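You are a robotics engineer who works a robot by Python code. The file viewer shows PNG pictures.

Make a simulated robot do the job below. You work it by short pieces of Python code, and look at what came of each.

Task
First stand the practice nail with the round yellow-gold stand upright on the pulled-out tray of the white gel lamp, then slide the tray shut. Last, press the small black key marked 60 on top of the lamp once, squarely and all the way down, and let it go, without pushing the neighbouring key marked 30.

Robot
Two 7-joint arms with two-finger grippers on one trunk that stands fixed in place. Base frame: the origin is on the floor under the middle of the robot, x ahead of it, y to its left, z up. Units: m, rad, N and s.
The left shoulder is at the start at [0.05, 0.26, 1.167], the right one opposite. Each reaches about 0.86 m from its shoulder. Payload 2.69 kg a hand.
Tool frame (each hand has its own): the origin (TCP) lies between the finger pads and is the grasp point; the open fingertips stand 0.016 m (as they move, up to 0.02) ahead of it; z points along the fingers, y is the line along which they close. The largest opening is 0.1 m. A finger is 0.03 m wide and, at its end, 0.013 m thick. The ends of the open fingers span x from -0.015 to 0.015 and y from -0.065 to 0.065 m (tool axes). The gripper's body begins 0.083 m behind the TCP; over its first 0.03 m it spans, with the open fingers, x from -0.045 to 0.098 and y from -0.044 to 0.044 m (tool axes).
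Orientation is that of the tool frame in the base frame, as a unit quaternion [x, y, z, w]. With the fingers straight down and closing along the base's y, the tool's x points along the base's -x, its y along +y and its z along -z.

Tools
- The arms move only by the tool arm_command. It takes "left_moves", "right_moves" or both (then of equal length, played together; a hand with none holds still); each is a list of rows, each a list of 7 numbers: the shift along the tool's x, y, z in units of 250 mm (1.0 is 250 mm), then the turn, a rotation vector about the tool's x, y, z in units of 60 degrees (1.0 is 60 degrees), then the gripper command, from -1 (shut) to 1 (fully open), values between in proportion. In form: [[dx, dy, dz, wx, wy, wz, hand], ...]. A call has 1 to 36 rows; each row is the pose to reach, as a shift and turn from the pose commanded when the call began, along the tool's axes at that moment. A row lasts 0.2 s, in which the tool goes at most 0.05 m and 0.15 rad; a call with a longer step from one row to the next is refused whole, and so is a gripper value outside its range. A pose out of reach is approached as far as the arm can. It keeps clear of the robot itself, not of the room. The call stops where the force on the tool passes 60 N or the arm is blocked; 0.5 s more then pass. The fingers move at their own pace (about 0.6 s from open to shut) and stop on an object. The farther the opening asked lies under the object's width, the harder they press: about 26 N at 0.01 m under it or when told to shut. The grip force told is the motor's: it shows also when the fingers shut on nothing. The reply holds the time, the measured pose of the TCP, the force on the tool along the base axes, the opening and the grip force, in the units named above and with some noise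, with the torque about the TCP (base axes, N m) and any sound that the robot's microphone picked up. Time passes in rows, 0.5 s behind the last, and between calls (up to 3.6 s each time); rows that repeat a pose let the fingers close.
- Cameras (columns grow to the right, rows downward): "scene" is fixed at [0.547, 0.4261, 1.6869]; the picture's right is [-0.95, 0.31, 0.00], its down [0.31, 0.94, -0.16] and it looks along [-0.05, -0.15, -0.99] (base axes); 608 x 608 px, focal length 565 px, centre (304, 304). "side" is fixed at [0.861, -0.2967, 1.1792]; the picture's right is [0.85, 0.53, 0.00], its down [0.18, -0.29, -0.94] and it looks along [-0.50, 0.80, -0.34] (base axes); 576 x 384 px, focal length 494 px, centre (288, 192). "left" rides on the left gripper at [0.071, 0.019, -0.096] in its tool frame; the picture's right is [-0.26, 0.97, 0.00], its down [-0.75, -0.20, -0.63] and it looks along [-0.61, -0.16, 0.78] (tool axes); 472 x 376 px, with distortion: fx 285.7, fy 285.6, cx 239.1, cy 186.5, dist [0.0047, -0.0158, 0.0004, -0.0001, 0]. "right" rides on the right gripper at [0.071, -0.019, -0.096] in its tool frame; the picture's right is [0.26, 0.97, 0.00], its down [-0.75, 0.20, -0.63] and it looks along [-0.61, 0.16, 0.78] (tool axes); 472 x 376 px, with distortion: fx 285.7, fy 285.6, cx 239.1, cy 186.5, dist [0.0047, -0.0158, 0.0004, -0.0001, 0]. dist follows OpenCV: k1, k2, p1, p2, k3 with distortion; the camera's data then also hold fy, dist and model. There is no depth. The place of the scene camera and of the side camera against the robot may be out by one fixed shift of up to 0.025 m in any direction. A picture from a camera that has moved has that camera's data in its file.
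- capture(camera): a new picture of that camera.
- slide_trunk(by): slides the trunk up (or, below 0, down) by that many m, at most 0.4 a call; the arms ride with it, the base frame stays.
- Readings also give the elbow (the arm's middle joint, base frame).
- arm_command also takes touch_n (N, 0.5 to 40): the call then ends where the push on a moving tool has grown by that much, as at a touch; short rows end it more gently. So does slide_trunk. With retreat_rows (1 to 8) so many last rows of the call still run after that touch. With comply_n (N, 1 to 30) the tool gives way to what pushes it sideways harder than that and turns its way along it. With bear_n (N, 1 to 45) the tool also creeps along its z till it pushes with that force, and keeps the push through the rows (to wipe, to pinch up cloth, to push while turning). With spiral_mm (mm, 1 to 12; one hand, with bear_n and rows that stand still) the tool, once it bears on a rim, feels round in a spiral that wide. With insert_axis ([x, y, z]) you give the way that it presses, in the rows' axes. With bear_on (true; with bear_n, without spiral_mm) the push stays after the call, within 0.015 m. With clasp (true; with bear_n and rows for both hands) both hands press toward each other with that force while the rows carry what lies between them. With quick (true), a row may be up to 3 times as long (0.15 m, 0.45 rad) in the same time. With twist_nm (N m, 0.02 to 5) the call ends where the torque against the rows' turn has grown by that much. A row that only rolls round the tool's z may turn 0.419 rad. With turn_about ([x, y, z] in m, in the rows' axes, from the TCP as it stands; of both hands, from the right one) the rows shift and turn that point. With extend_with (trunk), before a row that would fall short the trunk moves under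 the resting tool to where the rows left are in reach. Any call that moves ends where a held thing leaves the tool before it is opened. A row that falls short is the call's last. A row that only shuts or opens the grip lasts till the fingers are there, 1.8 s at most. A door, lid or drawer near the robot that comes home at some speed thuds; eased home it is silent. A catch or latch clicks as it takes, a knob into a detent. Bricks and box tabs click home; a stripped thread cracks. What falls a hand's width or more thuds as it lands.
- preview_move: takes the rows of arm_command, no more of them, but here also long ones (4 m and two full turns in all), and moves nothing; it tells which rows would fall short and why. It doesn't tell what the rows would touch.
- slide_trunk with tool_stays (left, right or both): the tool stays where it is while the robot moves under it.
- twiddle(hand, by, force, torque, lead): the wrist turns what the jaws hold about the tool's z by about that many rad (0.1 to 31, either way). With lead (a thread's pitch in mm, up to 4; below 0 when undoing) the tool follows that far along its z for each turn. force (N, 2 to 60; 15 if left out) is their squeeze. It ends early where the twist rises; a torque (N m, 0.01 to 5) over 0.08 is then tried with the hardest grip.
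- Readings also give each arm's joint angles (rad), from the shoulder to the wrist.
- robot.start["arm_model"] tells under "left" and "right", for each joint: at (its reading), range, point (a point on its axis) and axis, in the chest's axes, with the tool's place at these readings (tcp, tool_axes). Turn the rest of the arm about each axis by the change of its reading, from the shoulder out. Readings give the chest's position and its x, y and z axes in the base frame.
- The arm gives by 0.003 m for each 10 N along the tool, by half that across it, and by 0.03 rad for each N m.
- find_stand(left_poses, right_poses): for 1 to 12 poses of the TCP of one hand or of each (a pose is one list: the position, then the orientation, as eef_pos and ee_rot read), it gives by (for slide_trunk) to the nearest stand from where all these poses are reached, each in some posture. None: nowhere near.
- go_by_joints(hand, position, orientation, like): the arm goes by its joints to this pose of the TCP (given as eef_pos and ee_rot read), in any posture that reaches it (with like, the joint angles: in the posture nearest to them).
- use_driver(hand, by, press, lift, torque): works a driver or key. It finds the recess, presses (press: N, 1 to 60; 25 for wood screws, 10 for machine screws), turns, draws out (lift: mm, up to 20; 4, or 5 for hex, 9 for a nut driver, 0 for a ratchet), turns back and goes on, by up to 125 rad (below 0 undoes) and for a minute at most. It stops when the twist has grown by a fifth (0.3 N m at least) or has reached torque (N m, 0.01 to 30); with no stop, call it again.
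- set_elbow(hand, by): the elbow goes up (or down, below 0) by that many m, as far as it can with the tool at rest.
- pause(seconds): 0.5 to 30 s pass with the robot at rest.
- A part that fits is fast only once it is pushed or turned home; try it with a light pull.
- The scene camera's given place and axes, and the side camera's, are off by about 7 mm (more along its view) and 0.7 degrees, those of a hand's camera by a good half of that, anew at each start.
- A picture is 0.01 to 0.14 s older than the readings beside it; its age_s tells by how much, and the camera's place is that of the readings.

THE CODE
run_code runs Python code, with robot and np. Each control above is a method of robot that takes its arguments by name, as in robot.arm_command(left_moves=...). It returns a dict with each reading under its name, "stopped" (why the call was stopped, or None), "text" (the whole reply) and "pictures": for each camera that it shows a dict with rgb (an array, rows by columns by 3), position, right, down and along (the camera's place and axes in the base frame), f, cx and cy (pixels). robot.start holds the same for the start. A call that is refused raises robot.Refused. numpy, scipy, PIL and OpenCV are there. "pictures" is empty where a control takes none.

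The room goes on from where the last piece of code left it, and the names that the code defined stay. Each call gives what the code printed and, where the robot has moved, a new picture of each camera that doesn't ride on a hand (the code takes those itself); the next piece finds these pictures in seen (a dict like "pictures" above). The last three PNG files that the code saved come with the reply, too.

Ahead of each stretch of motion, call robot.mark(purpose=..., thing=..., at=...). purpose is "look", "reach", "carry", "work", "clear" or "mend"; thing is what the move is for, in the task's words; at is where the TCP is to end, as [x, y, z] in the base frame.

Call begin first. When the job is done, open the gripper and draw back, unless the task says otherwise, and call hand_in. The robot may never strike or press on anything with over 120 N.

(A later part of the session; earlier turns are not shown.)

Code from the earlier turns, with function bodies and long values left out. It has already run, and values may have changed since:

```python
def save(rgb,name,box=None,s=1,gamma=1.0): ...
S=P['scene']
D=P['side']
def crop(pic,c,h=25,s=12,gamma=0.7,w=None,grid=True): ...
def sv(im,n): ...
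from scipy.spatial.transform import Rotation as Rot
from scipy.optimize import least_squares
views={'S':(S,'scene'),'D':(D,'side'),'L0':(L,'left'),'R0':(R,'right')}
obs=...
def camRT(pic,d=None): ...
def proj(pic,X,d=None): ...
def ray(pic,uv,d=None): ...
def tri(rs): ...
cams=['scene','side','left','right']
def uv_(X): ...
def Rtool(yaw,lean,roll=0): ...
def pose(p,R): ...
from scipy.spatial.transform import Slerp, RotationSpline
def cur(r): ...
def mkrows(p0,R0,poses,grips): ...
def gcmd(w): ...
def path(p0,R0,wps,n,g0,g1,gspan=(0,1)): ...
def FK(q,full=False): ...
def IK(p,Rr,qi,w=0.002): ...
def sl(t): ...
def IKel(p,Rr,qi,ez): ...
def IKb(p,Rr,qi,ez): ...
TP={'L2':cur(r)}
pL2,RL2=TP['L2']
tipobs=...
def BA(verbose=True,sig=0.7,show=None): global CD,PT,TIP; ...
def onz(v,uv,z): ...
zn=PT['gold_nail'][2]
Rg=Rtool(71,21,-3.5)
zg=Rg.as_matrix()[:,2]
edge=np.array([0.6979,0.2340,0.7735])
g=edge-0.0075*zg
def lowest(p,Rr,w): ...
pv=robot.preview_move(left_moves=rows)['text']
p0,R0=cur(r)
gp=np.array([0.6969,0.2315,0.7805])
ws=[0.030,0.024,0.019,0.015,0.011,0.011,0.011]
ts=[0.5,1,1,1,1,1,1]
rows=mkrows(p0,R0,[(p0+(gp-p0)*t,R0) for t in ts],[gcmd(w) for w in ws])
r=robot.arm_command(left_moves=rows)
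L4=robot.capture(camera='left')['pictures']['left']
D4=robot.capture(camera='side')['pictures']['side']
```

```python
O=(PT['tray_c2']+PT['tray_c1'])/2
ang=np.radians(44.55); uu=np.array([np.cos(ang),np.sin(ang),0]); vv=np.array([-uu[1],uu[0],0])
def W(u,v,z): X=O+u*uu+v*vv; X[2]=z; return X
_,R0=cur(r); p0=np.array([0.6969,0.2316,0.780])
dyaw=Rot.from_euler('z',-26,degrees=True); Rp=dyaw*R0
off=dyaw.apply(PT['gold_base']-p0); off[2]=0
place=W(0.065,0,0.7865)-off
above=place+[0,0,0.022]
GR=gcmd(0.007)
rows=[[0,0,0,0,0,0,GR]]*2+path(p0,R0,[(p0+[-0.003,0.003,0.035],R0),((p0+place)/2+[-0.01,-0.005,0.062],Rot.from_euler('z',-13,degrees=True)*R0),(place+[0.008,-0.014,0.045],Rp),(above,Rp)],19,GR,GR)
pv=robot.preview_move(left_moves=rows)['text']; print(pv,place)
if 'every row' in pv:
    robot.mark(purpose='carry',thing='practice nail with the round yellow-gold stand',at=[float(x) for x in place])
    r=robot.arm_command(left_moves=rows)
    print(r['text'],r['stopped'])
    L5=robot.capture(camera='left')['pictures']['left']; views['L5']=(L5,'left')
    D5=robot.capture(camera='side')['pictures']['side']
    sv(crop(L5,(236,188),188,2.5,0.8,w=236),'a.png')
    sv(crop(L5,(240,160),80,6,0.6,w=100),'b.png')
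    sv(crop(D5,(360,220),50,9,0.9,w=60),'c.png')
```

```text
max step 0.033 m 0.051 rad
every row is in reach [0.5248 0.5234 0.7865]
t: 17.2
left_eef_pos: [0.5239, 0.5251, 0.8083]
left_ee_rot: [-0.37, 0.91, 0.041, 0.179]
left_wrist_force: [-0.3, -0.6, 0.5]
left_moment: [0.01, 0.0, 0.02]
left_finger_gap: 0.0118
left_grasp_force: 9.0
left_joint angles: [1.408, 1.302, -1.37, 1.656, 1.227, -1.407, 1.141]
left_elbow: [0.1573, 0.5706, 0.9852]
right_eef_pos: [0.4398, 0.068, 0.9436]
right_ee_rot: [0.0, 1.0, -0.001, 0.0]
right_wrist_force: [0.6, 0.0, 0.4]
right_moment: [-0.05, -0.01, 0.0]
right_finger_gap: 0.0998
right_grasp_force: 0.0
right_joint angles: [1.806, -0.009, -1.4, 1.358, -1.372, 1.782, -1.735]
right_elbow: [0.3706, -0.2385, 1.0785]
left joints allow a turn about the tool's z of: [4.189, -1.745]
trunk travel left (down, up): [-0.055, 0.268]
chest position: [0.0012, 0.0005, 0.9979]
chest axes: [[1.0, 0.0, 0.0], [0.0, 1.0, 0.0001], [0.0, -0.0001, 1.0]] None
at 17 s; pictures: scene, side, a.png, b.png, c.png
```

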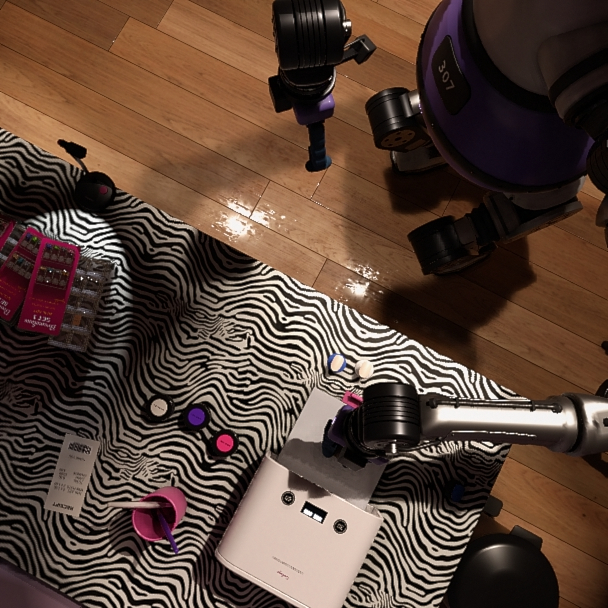

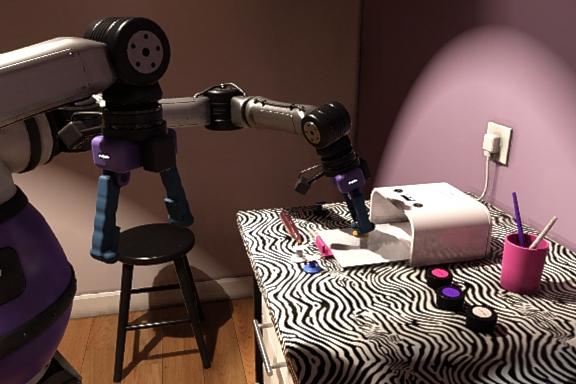

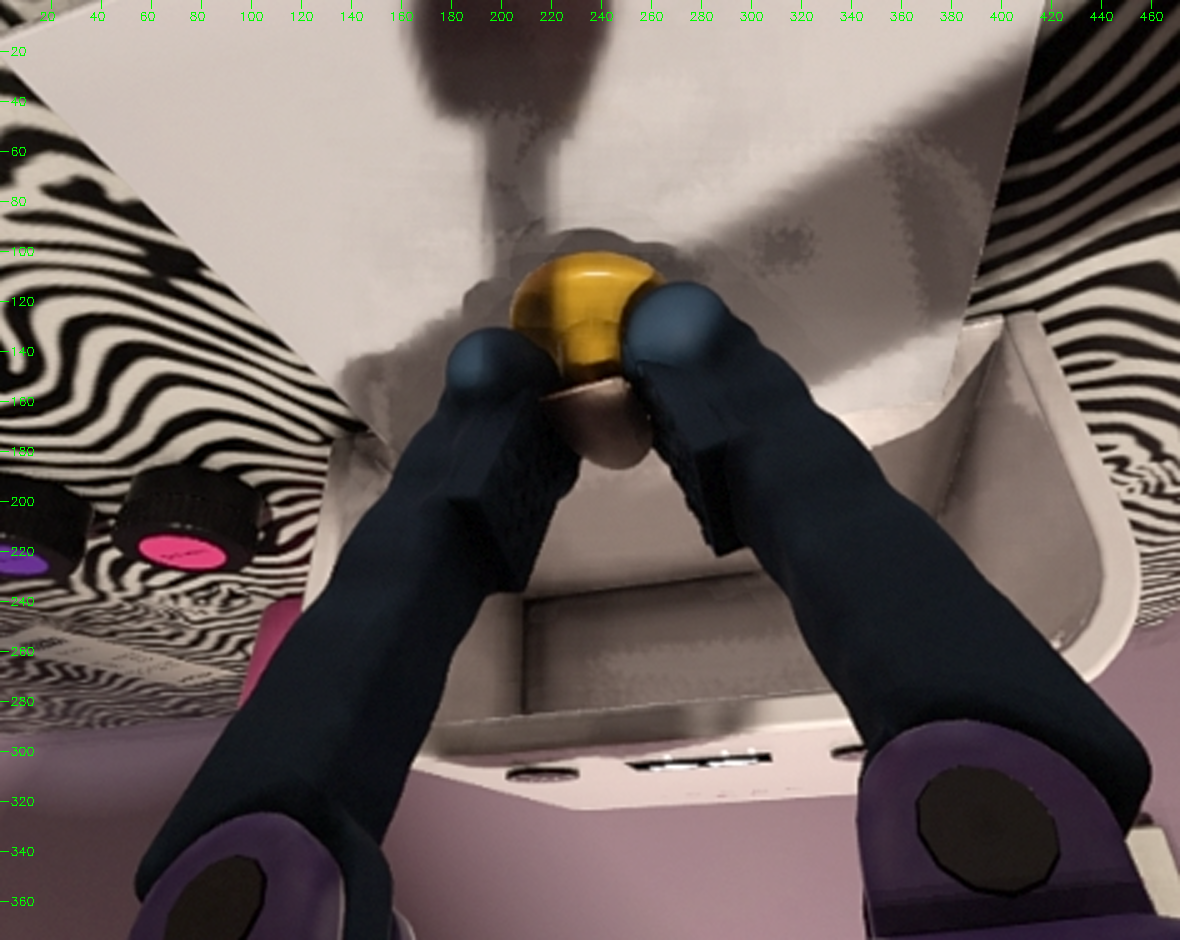

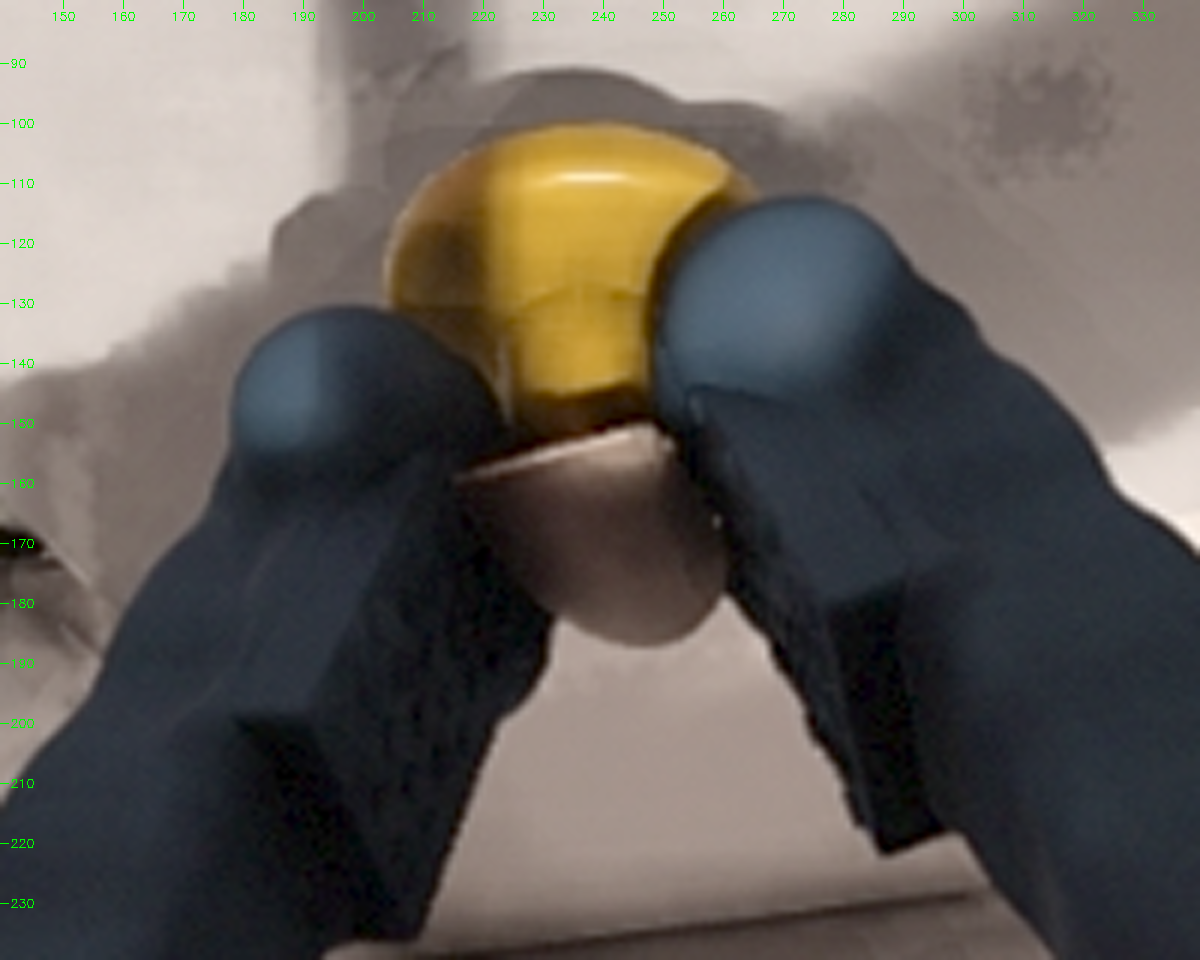

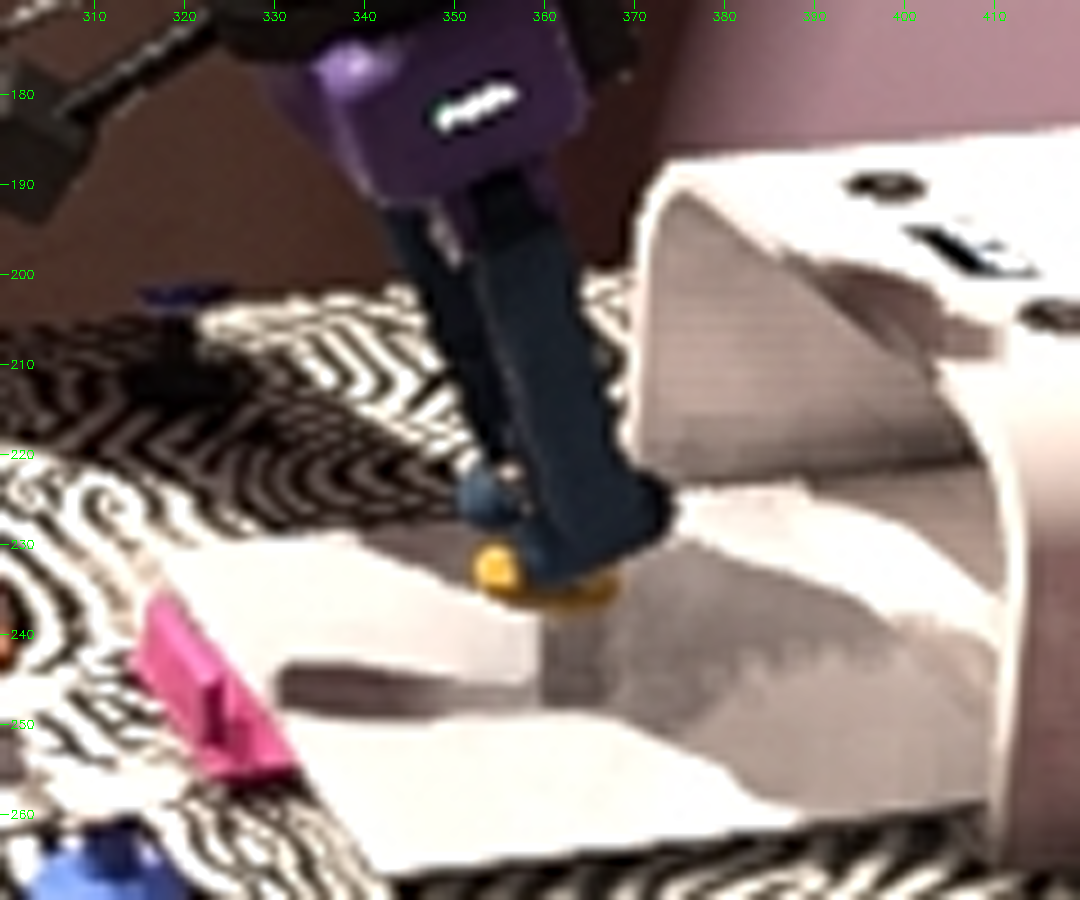

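```python
p0,R0=cur(r)
dz=[0.005,0.010,0.014,0.017,0.019,0.0205,0.022,0.0235,0.025,0.0265,0.028]
rows=mkrows(p0,R0,[(p0-[0,0,d],R0) for d in dz],[GR]*len(dz))
r=robot.arm_command(left_moves=rows,touch_n=2.0)
print(r['text'][:360],r['stopped'],r['chest position'])
L6=robot.capture(camera='left')['pictures']['left']; views['L6']=(L6,'left')
D6=robot.capture(camera='side')['pictures']['side']
sv(np.vstack([crop(L5,(217,309),10,20,0.9,w=25),crop(L6,proj(L6,PT['keyA'],CD['left']),10,20,0.9,w=25)]),'a.png')
sv(crop(L6,(240,160),80,6,0.6,w=100),'b.png')
sv(crop(D6,(360,230),50,9,0.9,w=60),'c.png')
```

```text
t: 19.3
left_eef_pos: [0.5257, 0.5236, 0.7879]
left_ee_rot: [-0.37, 0.911, 0.041, 0.178]
left_wrist_force: [-0.2, 0.0, 0.7]
left_moment: [0.02, 0.01, 0.02]
left_finger_gap: 0.0118
left_grasp_force: 8.7
left_joint angles: [1.37, 1.297, -1.379, 1.651, 1.211, -1.363, 1.15]
left_elbow: [0.1566, 0.5731, 0.9799]
right_eef_pos: [0.4398, 0.068, 0.9435]
right_ee_rot: stopped in row 8 (left hand): the force on the tool changed by as much as was asked; the commanded pose now lies on the row's line, as far along as the tool got [0.0012, 0.0005, 0.9979]
at 19 s; pictures: scene, side, a.png, b.png, c.png
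```

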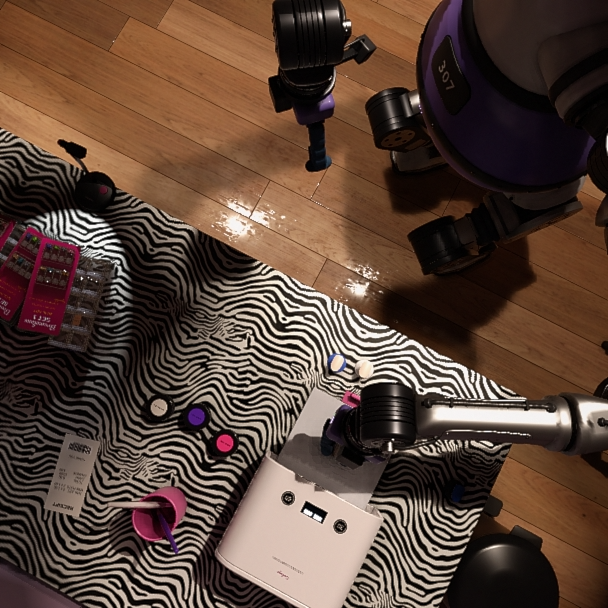

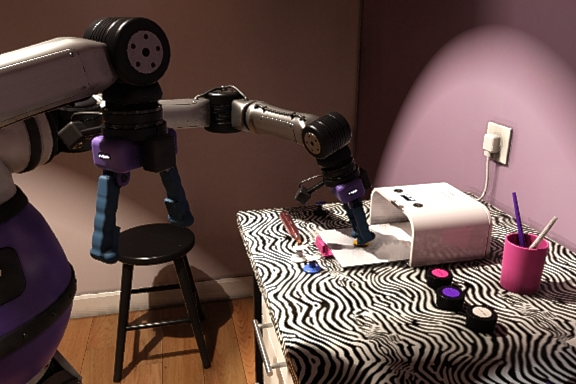

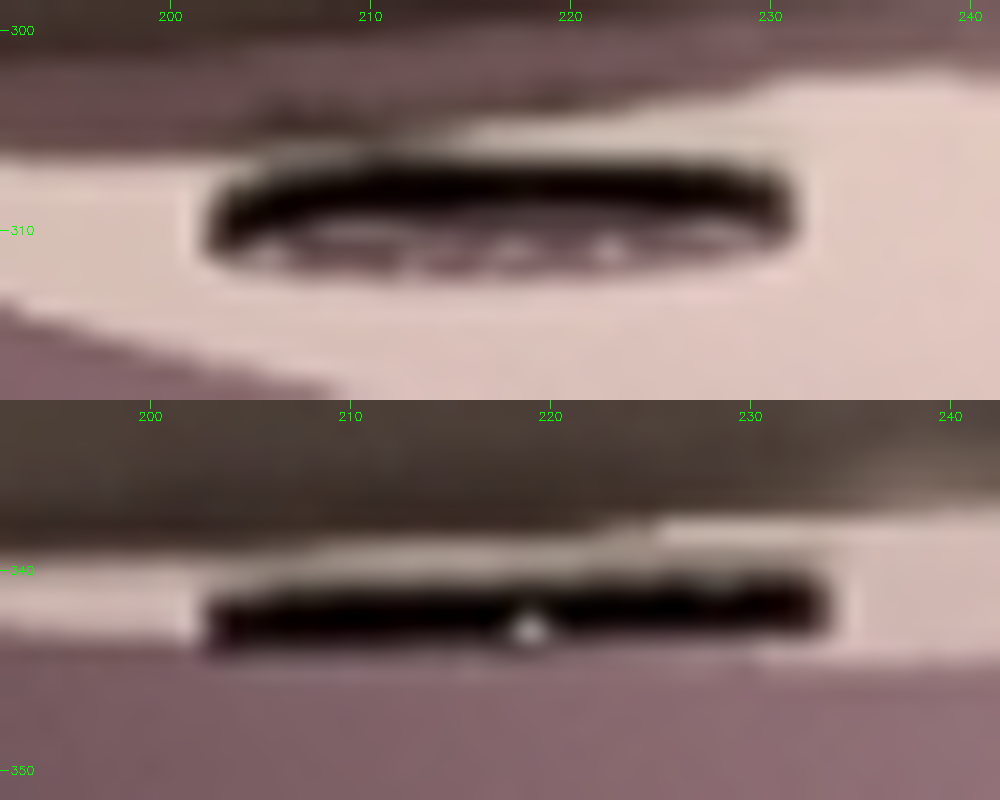

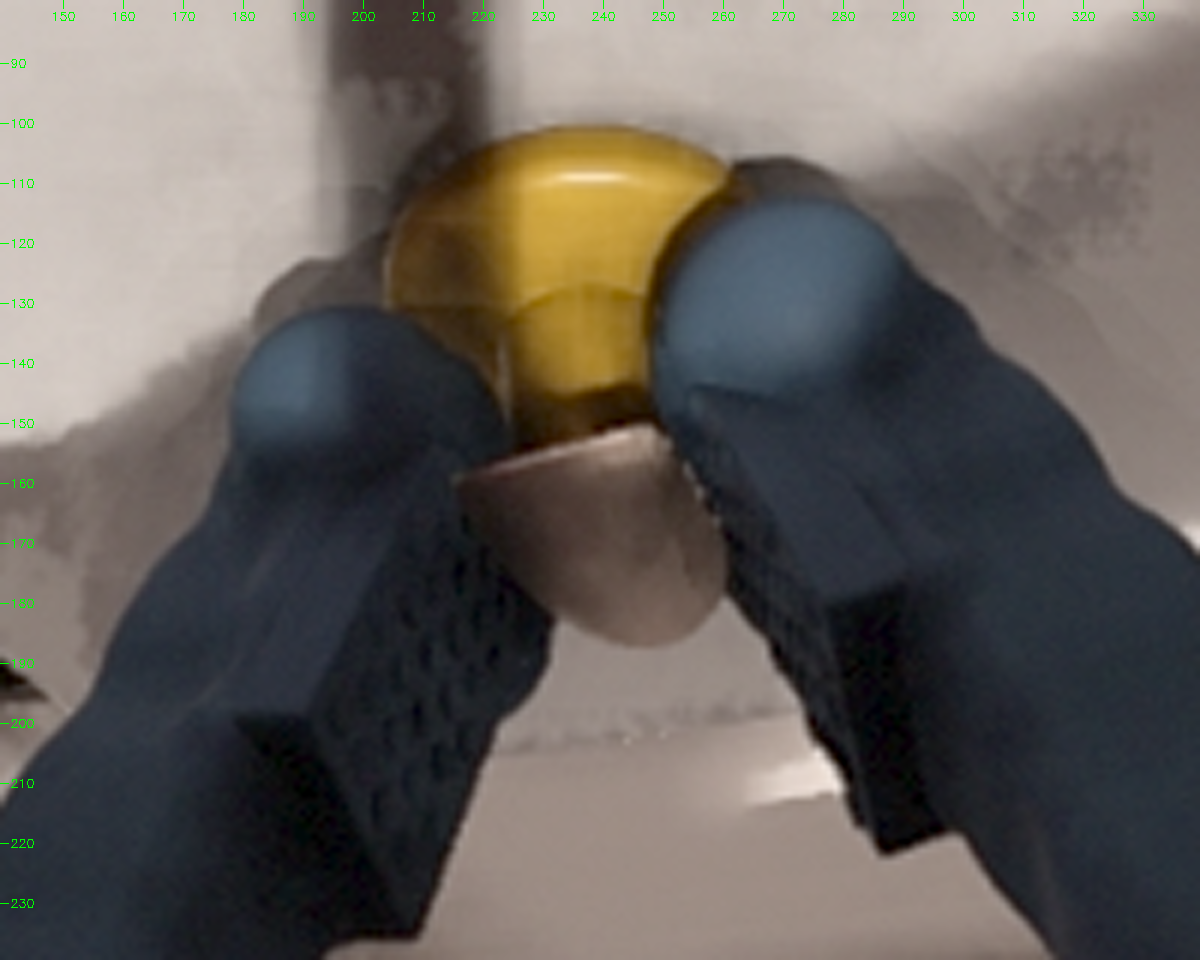

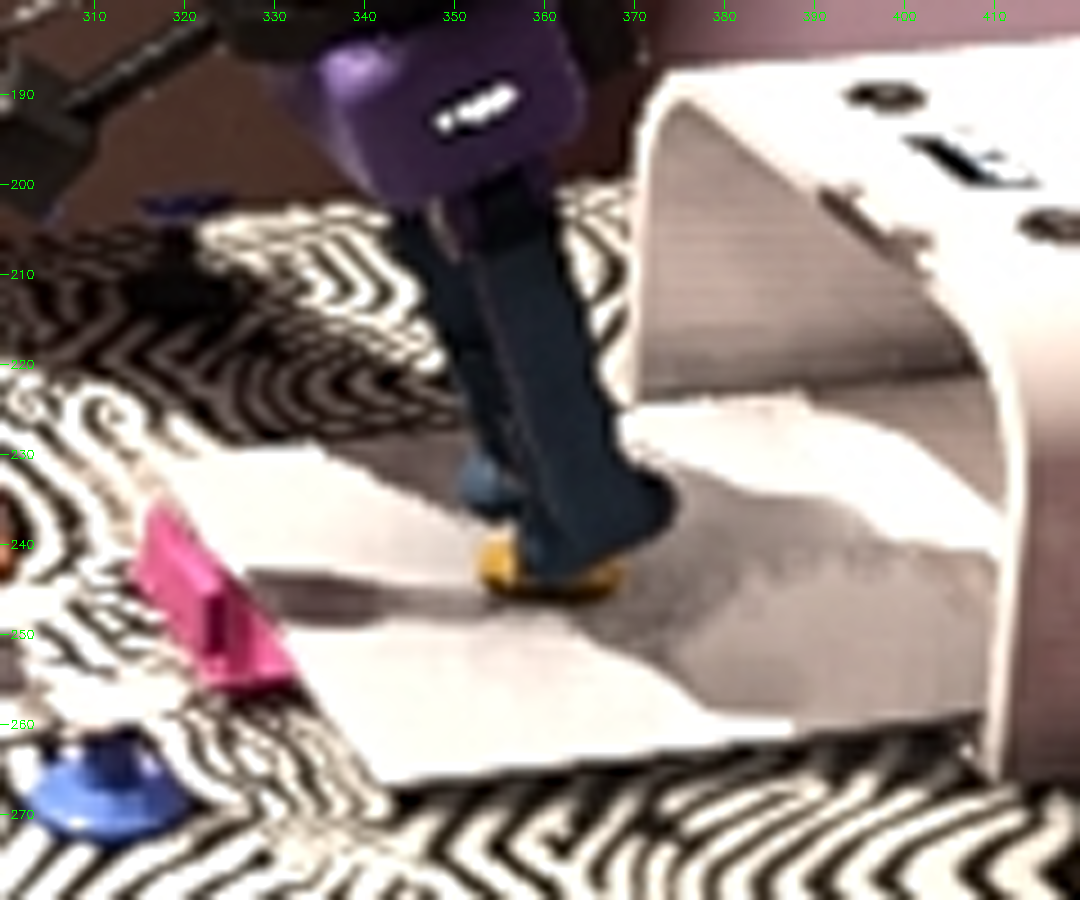

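```python
for n in ('fin1','fin2','white_nail','blue_base','drill','tab_c1','tab_c2'): print(n,uv_(PT[n]))
p0,R0=cur(r); p0=np.array([0.525,0.5238,0.7872])
Rf=Rtool(44.55,17,0)
finc=uv_((PT['fin1']+PT['fin2'])/2)
gf=W(finc[0]-0.0036,finc[1],0.7805)
print(finc,gf,lowest(gf,Rf,0.044))
rel=[[0,0,0,0,0,0,gcmd(0.018)],[0,0,0,0,0,0,gcmd(0.034)]]
rows=rel+path(p0,R0,[(W(0.045,0,0.799),Slerp([0,1],Rot.concatenate([R0,Rf]))(0.3)),(W(-0.005,0,0.799),Rf),(gf+[0,0,0.003],Rf)],9,gcmd(0.04),gcmd(0.062),(0,0.4))
pv=robot.preview_move(left_moves=rows)['text']; print(pv)
if 'every row' in pv:
    robot.mark(purpose='clear',thing='practice nail with the round yellow-gold stand',at=[float(x) for x in p0])
    robot.mark(purpose='reach',thing='tray of the white gel lamp (its pink grip), letting go of the nail stand on the way',at=[float(x) for x in gf])
    r=robot.arm_command(left_moves=rows)
    print(r['text'][:330],r['stopped'],r['chest position'])
    L7=robot.capture(camera='left')['pictures']['left']; views['L7']=(L7,'left')
    D7=robot.capture(camera='side')['pictures']['side']
    print(proj(L7,PT['fin1'],CD['left']),proj(L7,PT['fin2'],CD['left']))
    sv(crop(L7,(236,188),188,2.5,0.8,w=236),'a.png')
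    sv(crop(L7,(240,150),80,5,0.7,w=120),'b.png')
    sv(crop(D7,(340,235),45,10,0.9,w=55),'c.png')
```

```text
fin1 [-0.0174 -0.0211  0.7731]
fin2 [-0.0174  0.0203  0.7728]
white_nail [-0.0631 -0.0205  0.774 ]
blue_base [-0.0529 -0.0645  0.7522]
drill [-0.0501  0.0326  0.7597]
tab_c1 [-0.0203 -0.0299  0.7555]
tab_c2 [-0.0199  0.0292  0.7543]
[-0.0174 -0.0004  0.7729] [0.4655 0.4641 0.7805] 0.7581705901937541
max step 0.015 m 0.021 rad
every row is in reach
t: 22.4
left_eef_pos: [0.4651, 0.4646, 0.7849]
left_ee_rot: [-0.374, 0.915, 0.055, 0.139]
left_wrist_force: [-0.6, -0.6, -0.3]
left_moment: [0.0, -0.04, -0.01]
left_finger_gap: 0.0624
left_grasp_force: 0.0
left_joint angles: [1.347, 1.346, -1.37, 1.918, 1.227, -1.503, 1.353]
left_elbow: [0.1397, 0.5766, 0.9817]
right_eef_pos: [0 None [0.0012, 0.0005, 0.9979]
[194.2911 169.6955] [283.8662 149.5727]
at 22 s; pictures: scene, side, a.png, b.png, c.png
```

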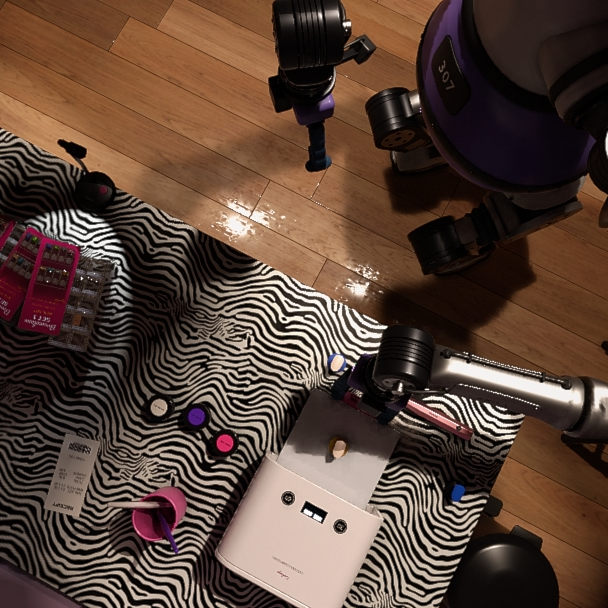

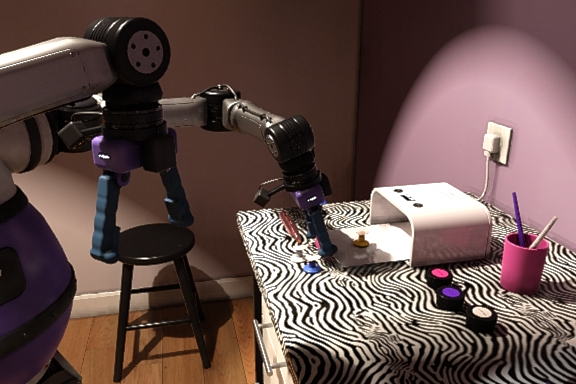

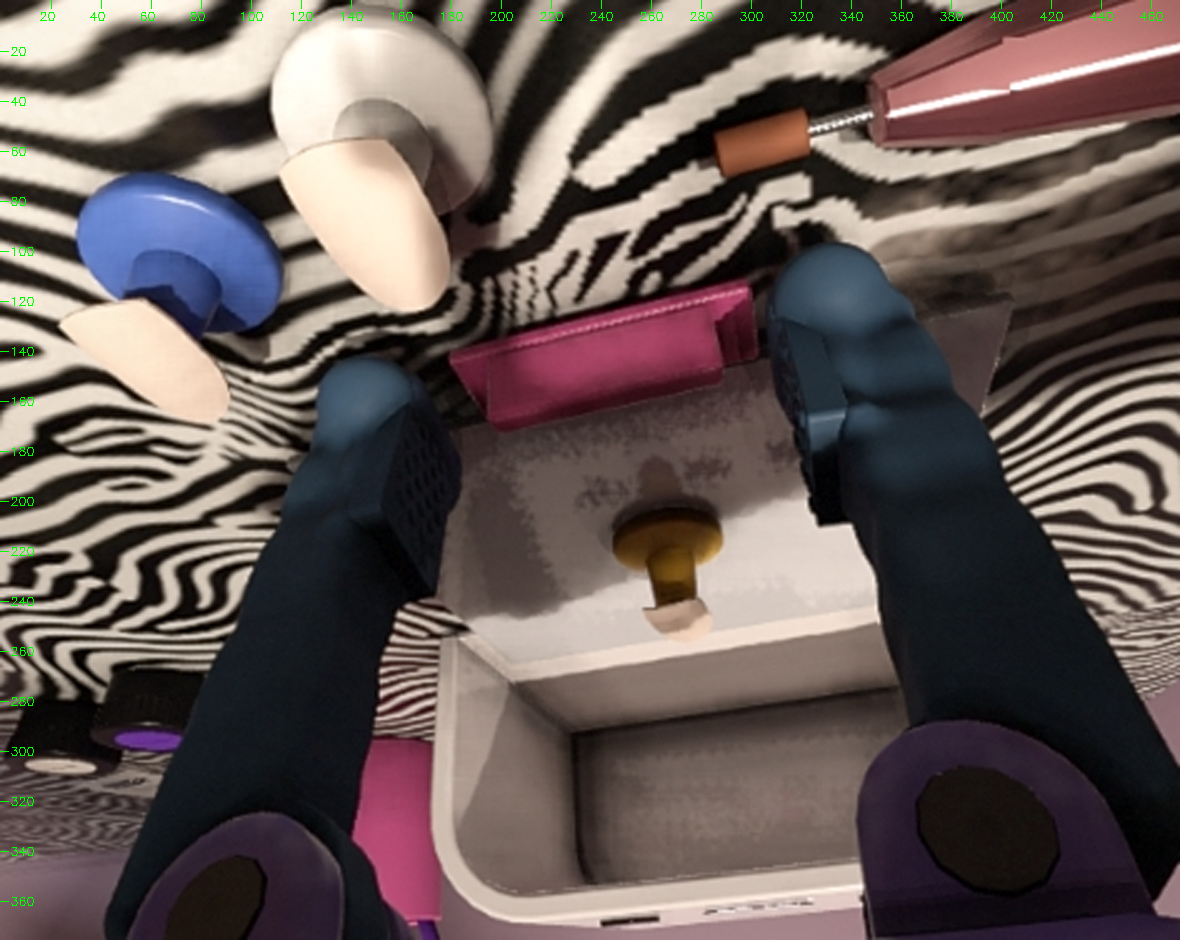

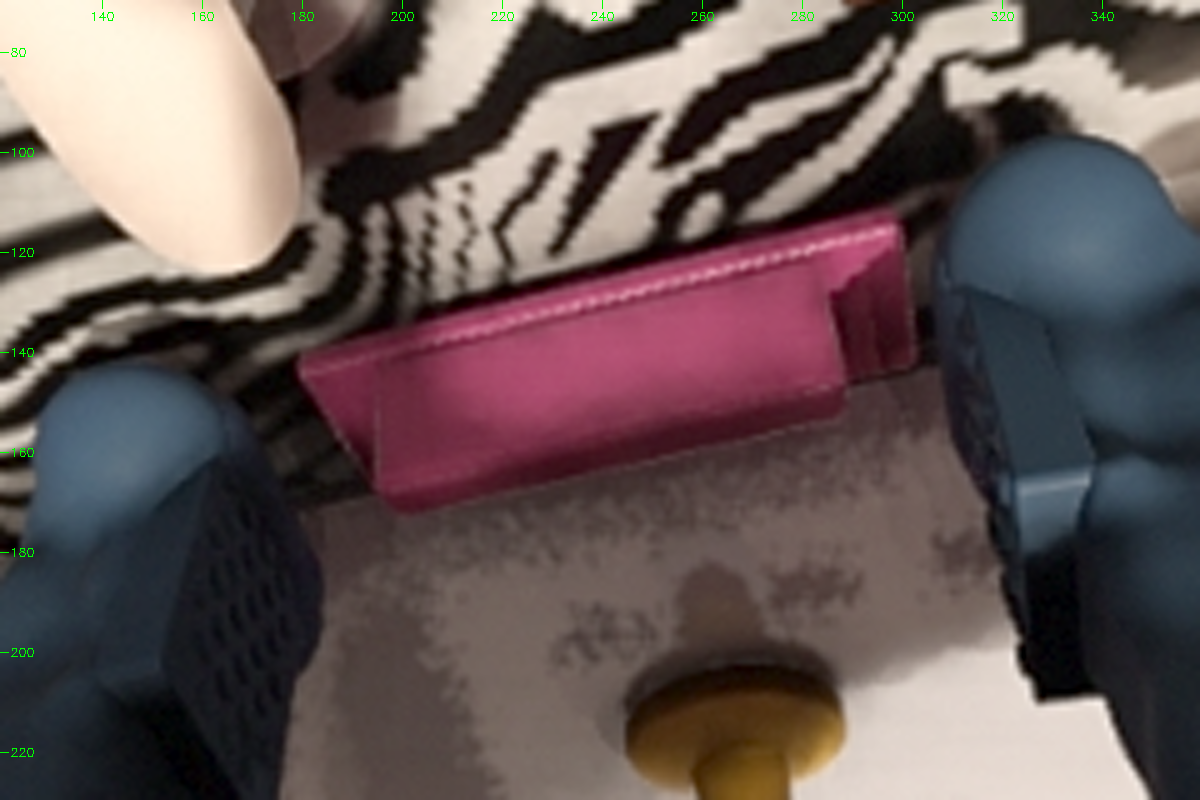

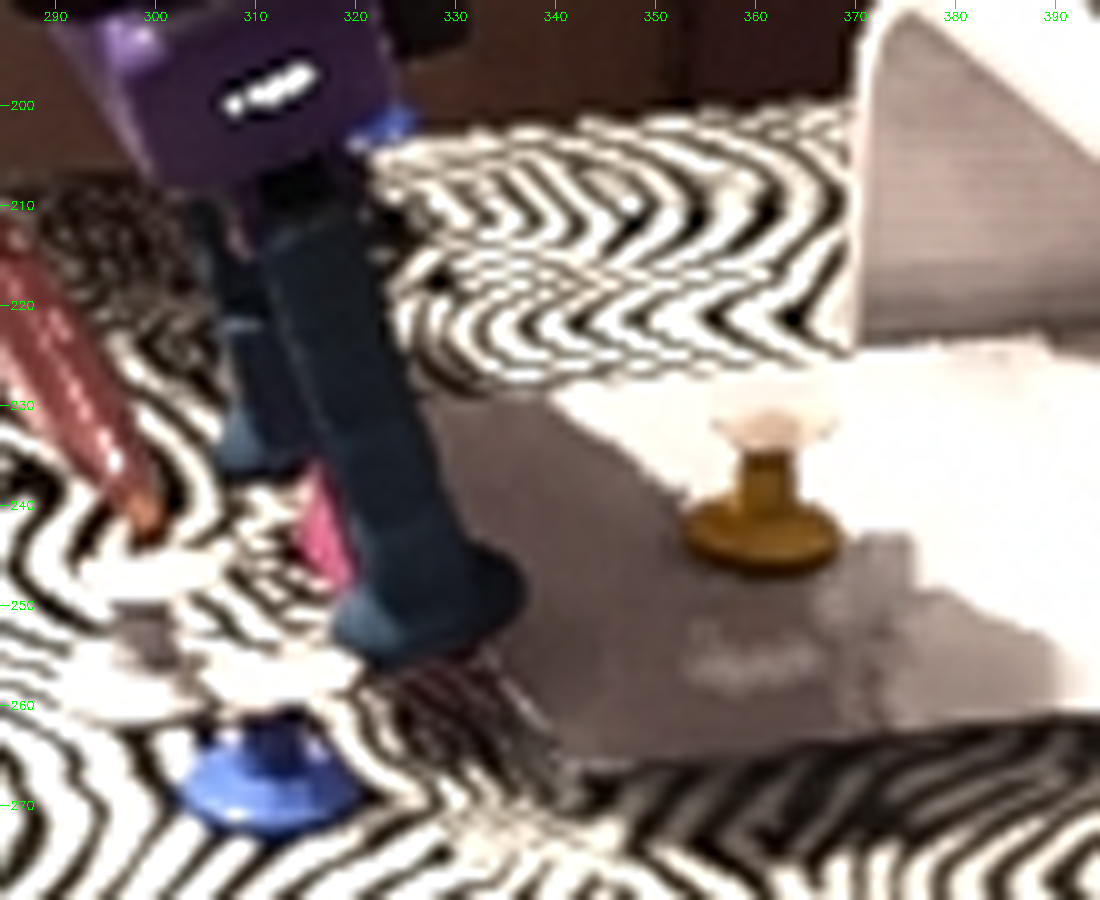

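```python
obs['fin1']['L7']=(197,169.3); obs['fin2']['L7']=(288,149.7); obs['fin2'].pop('L0')
obs['tab_c1']['L7']=(180,143.5); obs['tab_c2']['L7']=(299,114)
obs['drill']['L7']=(304,56.5); obs['blue_base']['L7']=(71,100)
obs['keyA'].update(L5=(217,310.3),L6=(218.3,342.8),L7=(251.5,368.3))
obs['pot_k']['L5']=(72,219.8); obs['pot_w']['L7']=(23,305.3); obs['pot_p']['L7']=(59,295)
# hand-camera position readings carry about 1.3 mm of noise per picture
import inspect
_BA_old=BA
def BA(verbose=True,sig=0.7,show=None):
    global CD,PT,TIP
    names=list(obs)
    X0=[tri([ray(views[v][0],uv) for v,uv in obs[n].items()]) for n in names]
    hv=[v for v in views if views[v][1]=='left']
    n0=27+5+6*len(hv)
    t0=np.array([0.0075,0.0575,0.0085,0.0325,0.012])
    def unpack(x):
        sh=x[24:27]; cd={c:x[6*i:6*i+6].copy() for i,c in enumerate(cams)}
        for c,pic in (('scene',S),('side',D)):
            cd[c][:3]+=camRT(pic)[0].T@sh
        for j,v in enumerate(hv): cd[v]=cd['left']+x[32+6*j:38+6*j]
        return cd,x[n0:].reshape(-1,3)
    def res(x):
        cd,X=unpack(x); r_=[]
        for n,Xn in zip(names,X):
            for v,uv in obs[n].items():
                r_+=list((proj(views[v][0],Xn,cd.get(v,cd[views[v][1]]))-uv)/sig)
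        t=x[27:32]
        for v,k,sg,uv in tipobs:
            Xt=pL2+RL2.apply([t[0],sg*t[1+2*k],t[2+2*k]])
            r_+=list((proj(views[v][0],Xt,cd[views[v][1]])-uv)/(1.0 if v!='D' else 1.5))
        r_+=list((t-t0)/0.0012)
        for i,c in enumerate(cams):
            k=1 if i<2 else 0.55
            r_+=list(x[6*i:6*i+3]/(k*np.array([0.004,0.004,0.006])))+list(x[6*i+3:6*i+6]/(k*0.007))
        r_+=list(x[24:27]/0.012)
        r_+=list(x[32:n0]/np.tile([.0011]*3+[.0015]*3,len(hv)))
        return np.array(r_)
    x0=np.r_[np.zeros(n0),np.ravel(X0)]; x0[27:32]=t0
    s=least_squares(res,x0,loss='soft_l1',x_scale=0.01,max_nfev=25)
    CD,X=unpack(s.x); PT=dict(zip(names,X)); TIP=s.x[27:32]
    cov=np.linalg.inv(s.jac.T@s.jac); sd=np.sqrt(np.diag(cov))[n0:].reshape(-1,3)
    if verbose:
        print('tip',TIP,'left',CD['left'])
        for v in hv: print(v,'pos corr',camRT(views[v][0])[0]@(CD[v]-CD['left'])[:3])
        for n,e in zip(names,sd):
            if show is None or n in show: print(n,PT[n],uv_(PT[n])[:2],'sd',e,{v:np.round(proj(views[v][0],PT[n],CD.get(v,CD[views[v][1]]))-uv,1).tolist() for v,uv in obs[n].items()})
BA(show=['fin1','fin2','tab_c1','tab_c2','keyA','keyB','gold_base','tray_c1','tray_c2'])
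p0,R0=cur(r); print(p0,uv_(p0))
for n in ('fin1','fin2','tab_c1','tab_c2'):
    X=PT[n]-camRT(L7)[0]@(CD['L7']-CD['left'])[:3]
    print(n,'in tool',R0.inv().apply(X-p0),'dz',X[2]-p0[2])
```

```text
tip [0.0082 0.0586 0.008  0.0347 0.0124] left [-0.      0.0007  0.0018 -0.     -0.0009 -0.0034]
L0 pos corr [ 0.     -0.0004 -0.0003]
L1 pos corr [-0.0006  0.0008  0.0006]
L2 pos corr [-0.     -0.0001 -0.0001]
L3 pos corr [0. 0. 0.]
L5 pos corr [ 0.0002  0.0005 -0.0003]
L6 pos corr [-0.0001  0.0002  0.0001]
L7 pos corr [ 0.0004 -0.0011  0.0004]
gold_base [0.6979 0.2337 0.7525] [-0.0169 -0.3276] sd [0.0011 0.0014 0.0016] {'S': [-0.1, 0.3], 'D': [-0.3, -0.1], 'L0': [-0.2, -0.7], 'R0': [-0.1, -0.5], 'L2': [-0.2, 0.2]}
keyA [0.6204 0.5607 0.847 ] [ 0.1572 -0.0402] sd [0.0012 0.001  0.0014] {'S': [-0.3, 0.1], 'D': [-0.2, -0.2], 'L0': [-0.0, -0.0], 'L5': [-0.1, -0.2], 'L6': [0.0, 0.0], 'L7': [0.1, 0.1]}
keyB [0.5609 0.6198 0.8458] [0.1563 0.0436] sd [0.0014 0.0016 0.0024] {'S': [-0.0, 0.0], 'D': [-0.0, 0.0]}
tray_c1 [0.5351 0.4232 0.7568] [-0.0001 -0.0784] sd [0.0012 0.0011 0.0018] {'S': [-0.9, -0.7], 'D': [-0.3, 0.1], 'L0': [0.2, -0.9], 'R0': [0.3, 0.2], 'L1': [0.1, 0.2]}
tray_c2 [0.4243 0.535  0.7567] [-0.0006  0.0791] sd [0.0014 0.0012 0.0024] {'S': [-0.6, -0.1], 'D': [-0.0, -0.2], 'L0': [0.1, -0.3]}
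tab_c1 [0.4863 0.4441 0.7568] [-0.0202 -0.0292] sd [0.0012 0.001  0.0017] {'S': [1.1, 0.1], 'D': [0.7, -0.3], 'L0': [0.1, -0.1], 'R0': [0.6, 0.2], 'L1': [0.5, 1.1], 'L7': [-0.6, -0.7]}
tab_c2 [0.4449 0.4852 0.757 ] [-0.0208  0.0291] sd [0.0012 0.0012 0.0019] {'S': [-0.3, -0.3], 'L0': [-0.7, 0.4], 'L1': [0.4, 0.6], 'L7': [0.2, -0.3]}
fin1 [0.4821 0.4518 0.7736] [-0.0178 -0.0208] sd [0.0012 0.001  0.0016] {'S': [0.8, 0.3], 'D': [0.1, -0.2], 'L0': [0.3, 0.5], 'L1': [-0.6, -0.1], 'L7': [0.1, -0.0]}
fin2 [0.4529 0.4813 0.7738] [-0.0179  0.0207] sd [0.0012 0.0011 0.0017] {'S': [-0.3, 0.4], 'D': [-0.4, 0.3], 'L1': [0.6, -0.3], 'L7': [-0.4, 0.1]}
[0.4651 0.4646 0.7849] [-0.0209  0.0002  0.7849]
fin1 in tool [ 0.0001 -0.0199  0.0123] dz -0.011739111974180538
fin2 in tool [0.0001 0.0216 0.012 ] dz -0.01154591756078005
tab_c1 in tool [ 0.0073 -0.0283  0.0277] dz -0.028499973429067516
tab_c2 in tool [0.0079 0.03   0.027 ] dz -0.028276544628165645
at 22 s; pictures: none, as the robot has not moved
```

```python
p0,R0=cur(r)
d=np.array([0,0,-0.004])+0.0008*vv
ws=[0.054,0.048,0.042,0.034,0.034,0.034]; ts=[0.6,1,1,1,1,1]
r=robot.arm_command(left_moves=mkrows(p0,R0,[(p0+d*t,R0) for t in ts],[gcmd(w) for w in ws]))
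print(r['text'][:300],r['stopped'])
GT=gcmd(0.034)
if 0.038<r['left_finger_gap']<0.047 and r['left_grasp_force']>6 and np.linalg.norm(r['left_wrist_force'])<6:
    p0,R0=cur(r); pT0=p0.copy()
    rows=path(p0,R0,[(p0+0.104*uu,R0)],14,GT,GT)
    robot.mark(purpose='work',thing='tray of the white gel lamp',at=[float(x) for x in p0+0.122*uu])
    r=robot.arm_command(left_moves=rows)
    print(r['text'],r['stopped'],uv_(cur(r)[0]))
L8=robot.capture(camera='left')['pictures']['left']
D8=robot.capture(camera='side')['pictures']['side']
sv(crop(L8,(236,188),188,2.5,0.7,w=236),'a.png')
sv(crop(D8,(385,230),45,10,0.9,w=55),'c.png')
```

```text
t: 23.9
left_eef_pos: [0.4661, 0.464, 0.7795]
left_ee_rot: [-0.374, 0.915, 0.055, 0.139]
left_wrist_force: [-0.6, -0.1, -0.2]
left_mean force: [-0.13, 0.48, 0.04]
left_moment: [0.01, 0.02, 0.0]
left_finger_gap: 0.0443
left_grasp_force: 23.1
left_joint angles: [1.34, 1.346, -1.374, 1.92, 1.22, -1.496 None
max step 0.010 m 0.000 rad
t: 27.0
left_eef_pos: [0.5376, 0.5378, 0.7797]
left_ee_rot: [-0.374, 0.916, 0.055, 0.137]
left_wrist_force: [-1.0, 0.5, 0.8]
left_moment: [-0.03, 0.04, -0.03]
left_finger_gap: 0.0443
left_grasp_force: 23.5
left_joint angles: [1.349, 1.213, -1.339, 1.492, 1.236, -1.438, 1.059]
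left_elbow: [0.182, 0.5631, 0.9714]
right_eef_pos: [0.4399, 0.0681, 0.9435]
right_ee_rot: [0.0, 1.0, -0.001, 0.0]
right_wrist_force: [0.1, 0.2, -0.5]
right_moment: [0.01, -0.02, -0.01]
right_finger_gap: 0.0998
right_grasp_force: 0.0
right_joint angles: [1.806, -0.009, -1.4, 1.358, -1.372, 1.782, -1.735]
right_elbow: [0.371, -0.2388, 1.0804]
left joints allow a turn about the tool's z of: [4.014, -1.92]
trunk travel left (down, up): [-0.055, 0.267]
chest position: [0.0012, 0.0005, 0.9979]
chest axes: [[1.0, 0.0, 0.0], [0.0, 1.0, 0.0], [0.0, 0.0, 1.0]] None [0.0821 0.0015 0.7797]
at 27 s; pictures: scene, side, a.png, c.png
```

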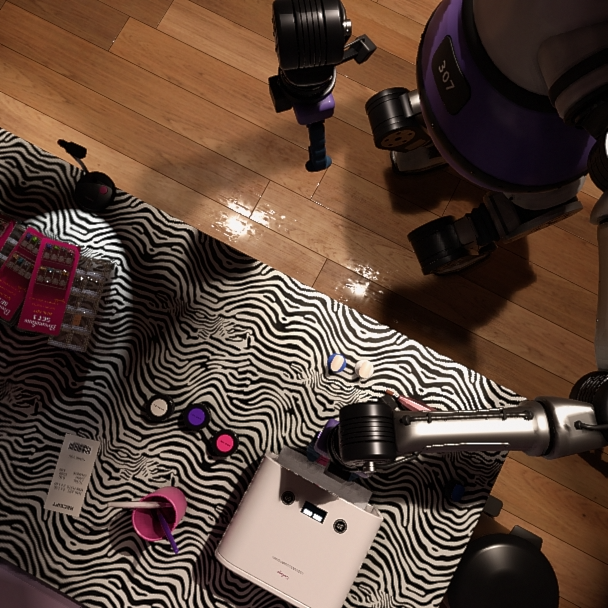

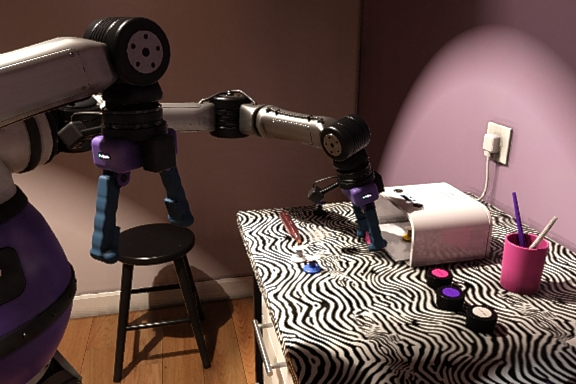

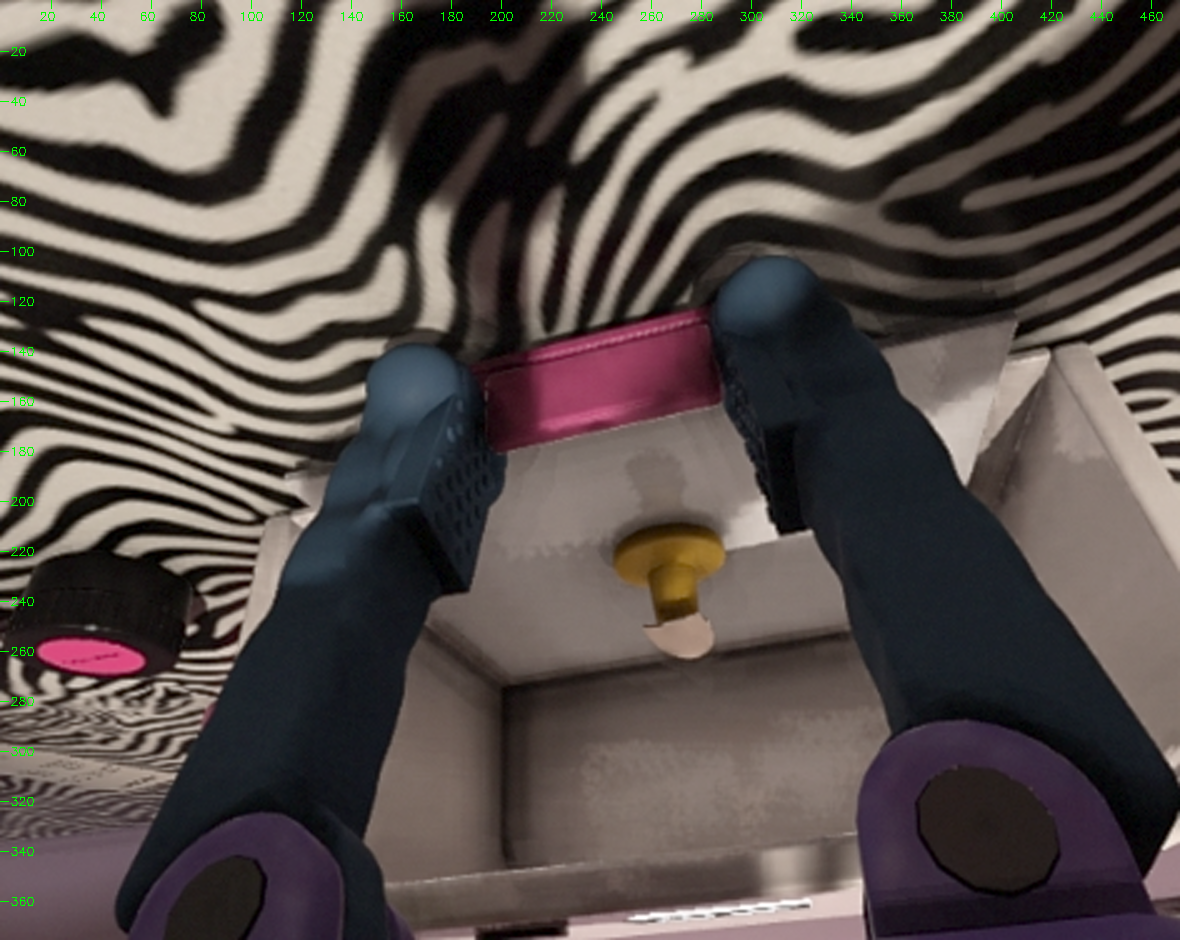

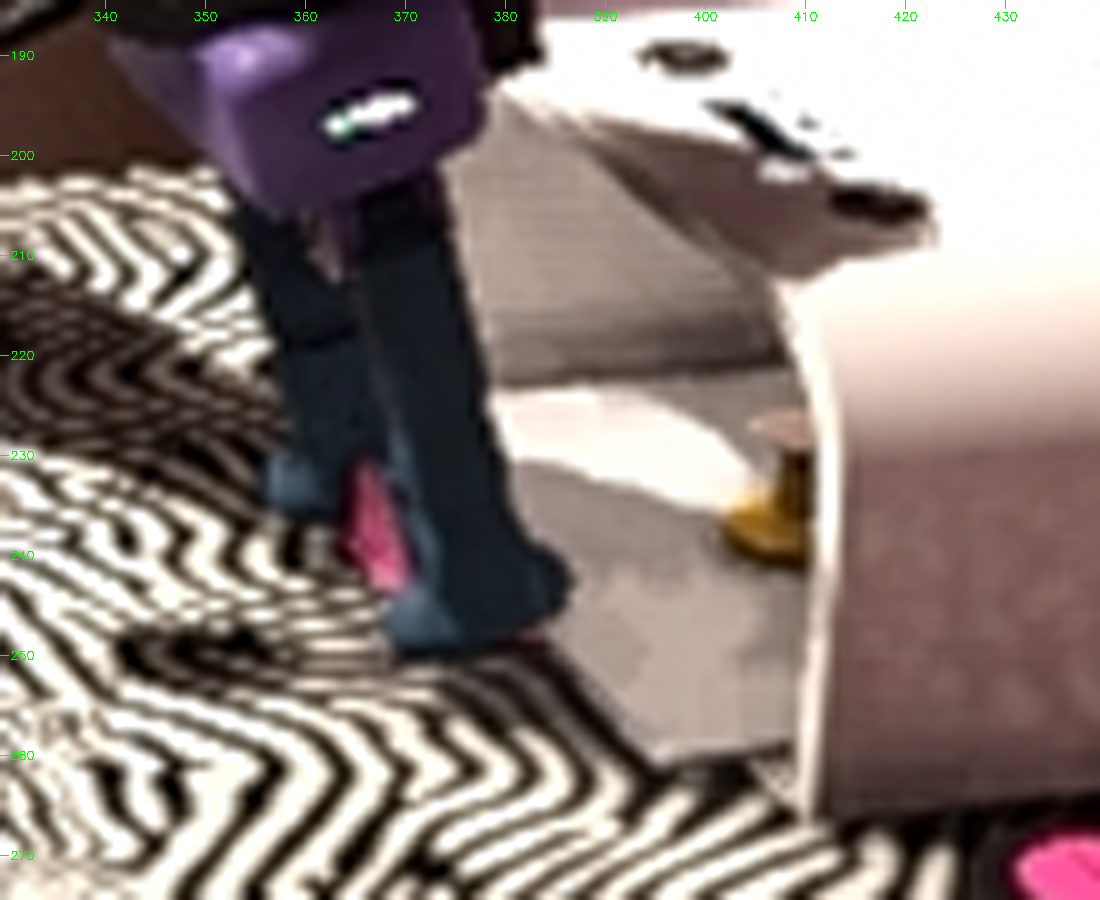

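```python
p0,R0=cur(r)
ds=[0.004,0.008,0.011,0.0135,0.0155,0.017,0.0185,0.020,0.0215,0.023,0.0245,0.026,0.0275,0.029]
r=robot.arm_command(left_moves=mkrows(p0,R0,[(p0+d*uu,R0) for d in ds],[GT]*len(ds)),touch_n=3.5)
print(r['text'],r['stopped'],uv_(cur(r)[0]))
L9=robot.capture(camera='left')['pictures']['left']
D9=robot.capture(camera='side')['pictures']['side']
sv(crop(L9,(236,188),188,2.5,0.7,w=236),'a.png')
sv(crop(D9,(385,230),45,10,0.9,w=55),'c.png')
```

```text
t: 29.0
left_eef_pos: [0.5493, 0.5492, 0.781]
left_ee_rot: [-0.374, 0.916, 0.055, 0.138]
left_wrist_force: [-0.1, -0.7, 0.0]
left_moment: [-0.04, 0.07, 0.05]
left_finger_gap: 0.0443
left_grasp_force: 23.6
left_joint angles: [1.37, 1.185, -1.367, 1.417, 1.241, -1.417, 1.019]
left_elbow: [0.1911, 0.5593, 0.9737]
right_eef_pos: [0.4399, 0.0681, 0.9436]
right_ee_rot: [0.0, 1.0, -0.001, 0.0]
right_wrist_force: [-0.4, 0.2, -0.5]
right_moment: [0.0, 0.03, 0.02]
right_finger_gap: 0.0998
right_grasp_force: 0.1
right_joint angles: [1.803, -0.007, -1.401, 1.361, -1.374, 1.778, -1.733]
right_elbow: [0.3706, -0.2367, 1.0762]
left joints allow a turn about the tool's z of: [4.014, -1.92]
trunk travel left (down, up): [-0.058, 0.265]
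chest position: [-0.0009, -0.0003, 0.9994]
chest axes: [[1.0, 0.0, 0.0], [0.0, 1.0, 0.0], [0.0, 0.0, 1.0]]
stopped in row 7 (left hand): the force on the tool changed by as much as was asked; the commanded pose now lies on the row's line, as far along as the tool got stopped in row 7 (left hand): the force on the tool changed by as much as was asked; the commanded pose now lies on the row's line, as far along as the tool got [0.0985 0.0015 0.781 ]
at 29 s; pictures: scene, side, a.png, c.png
```

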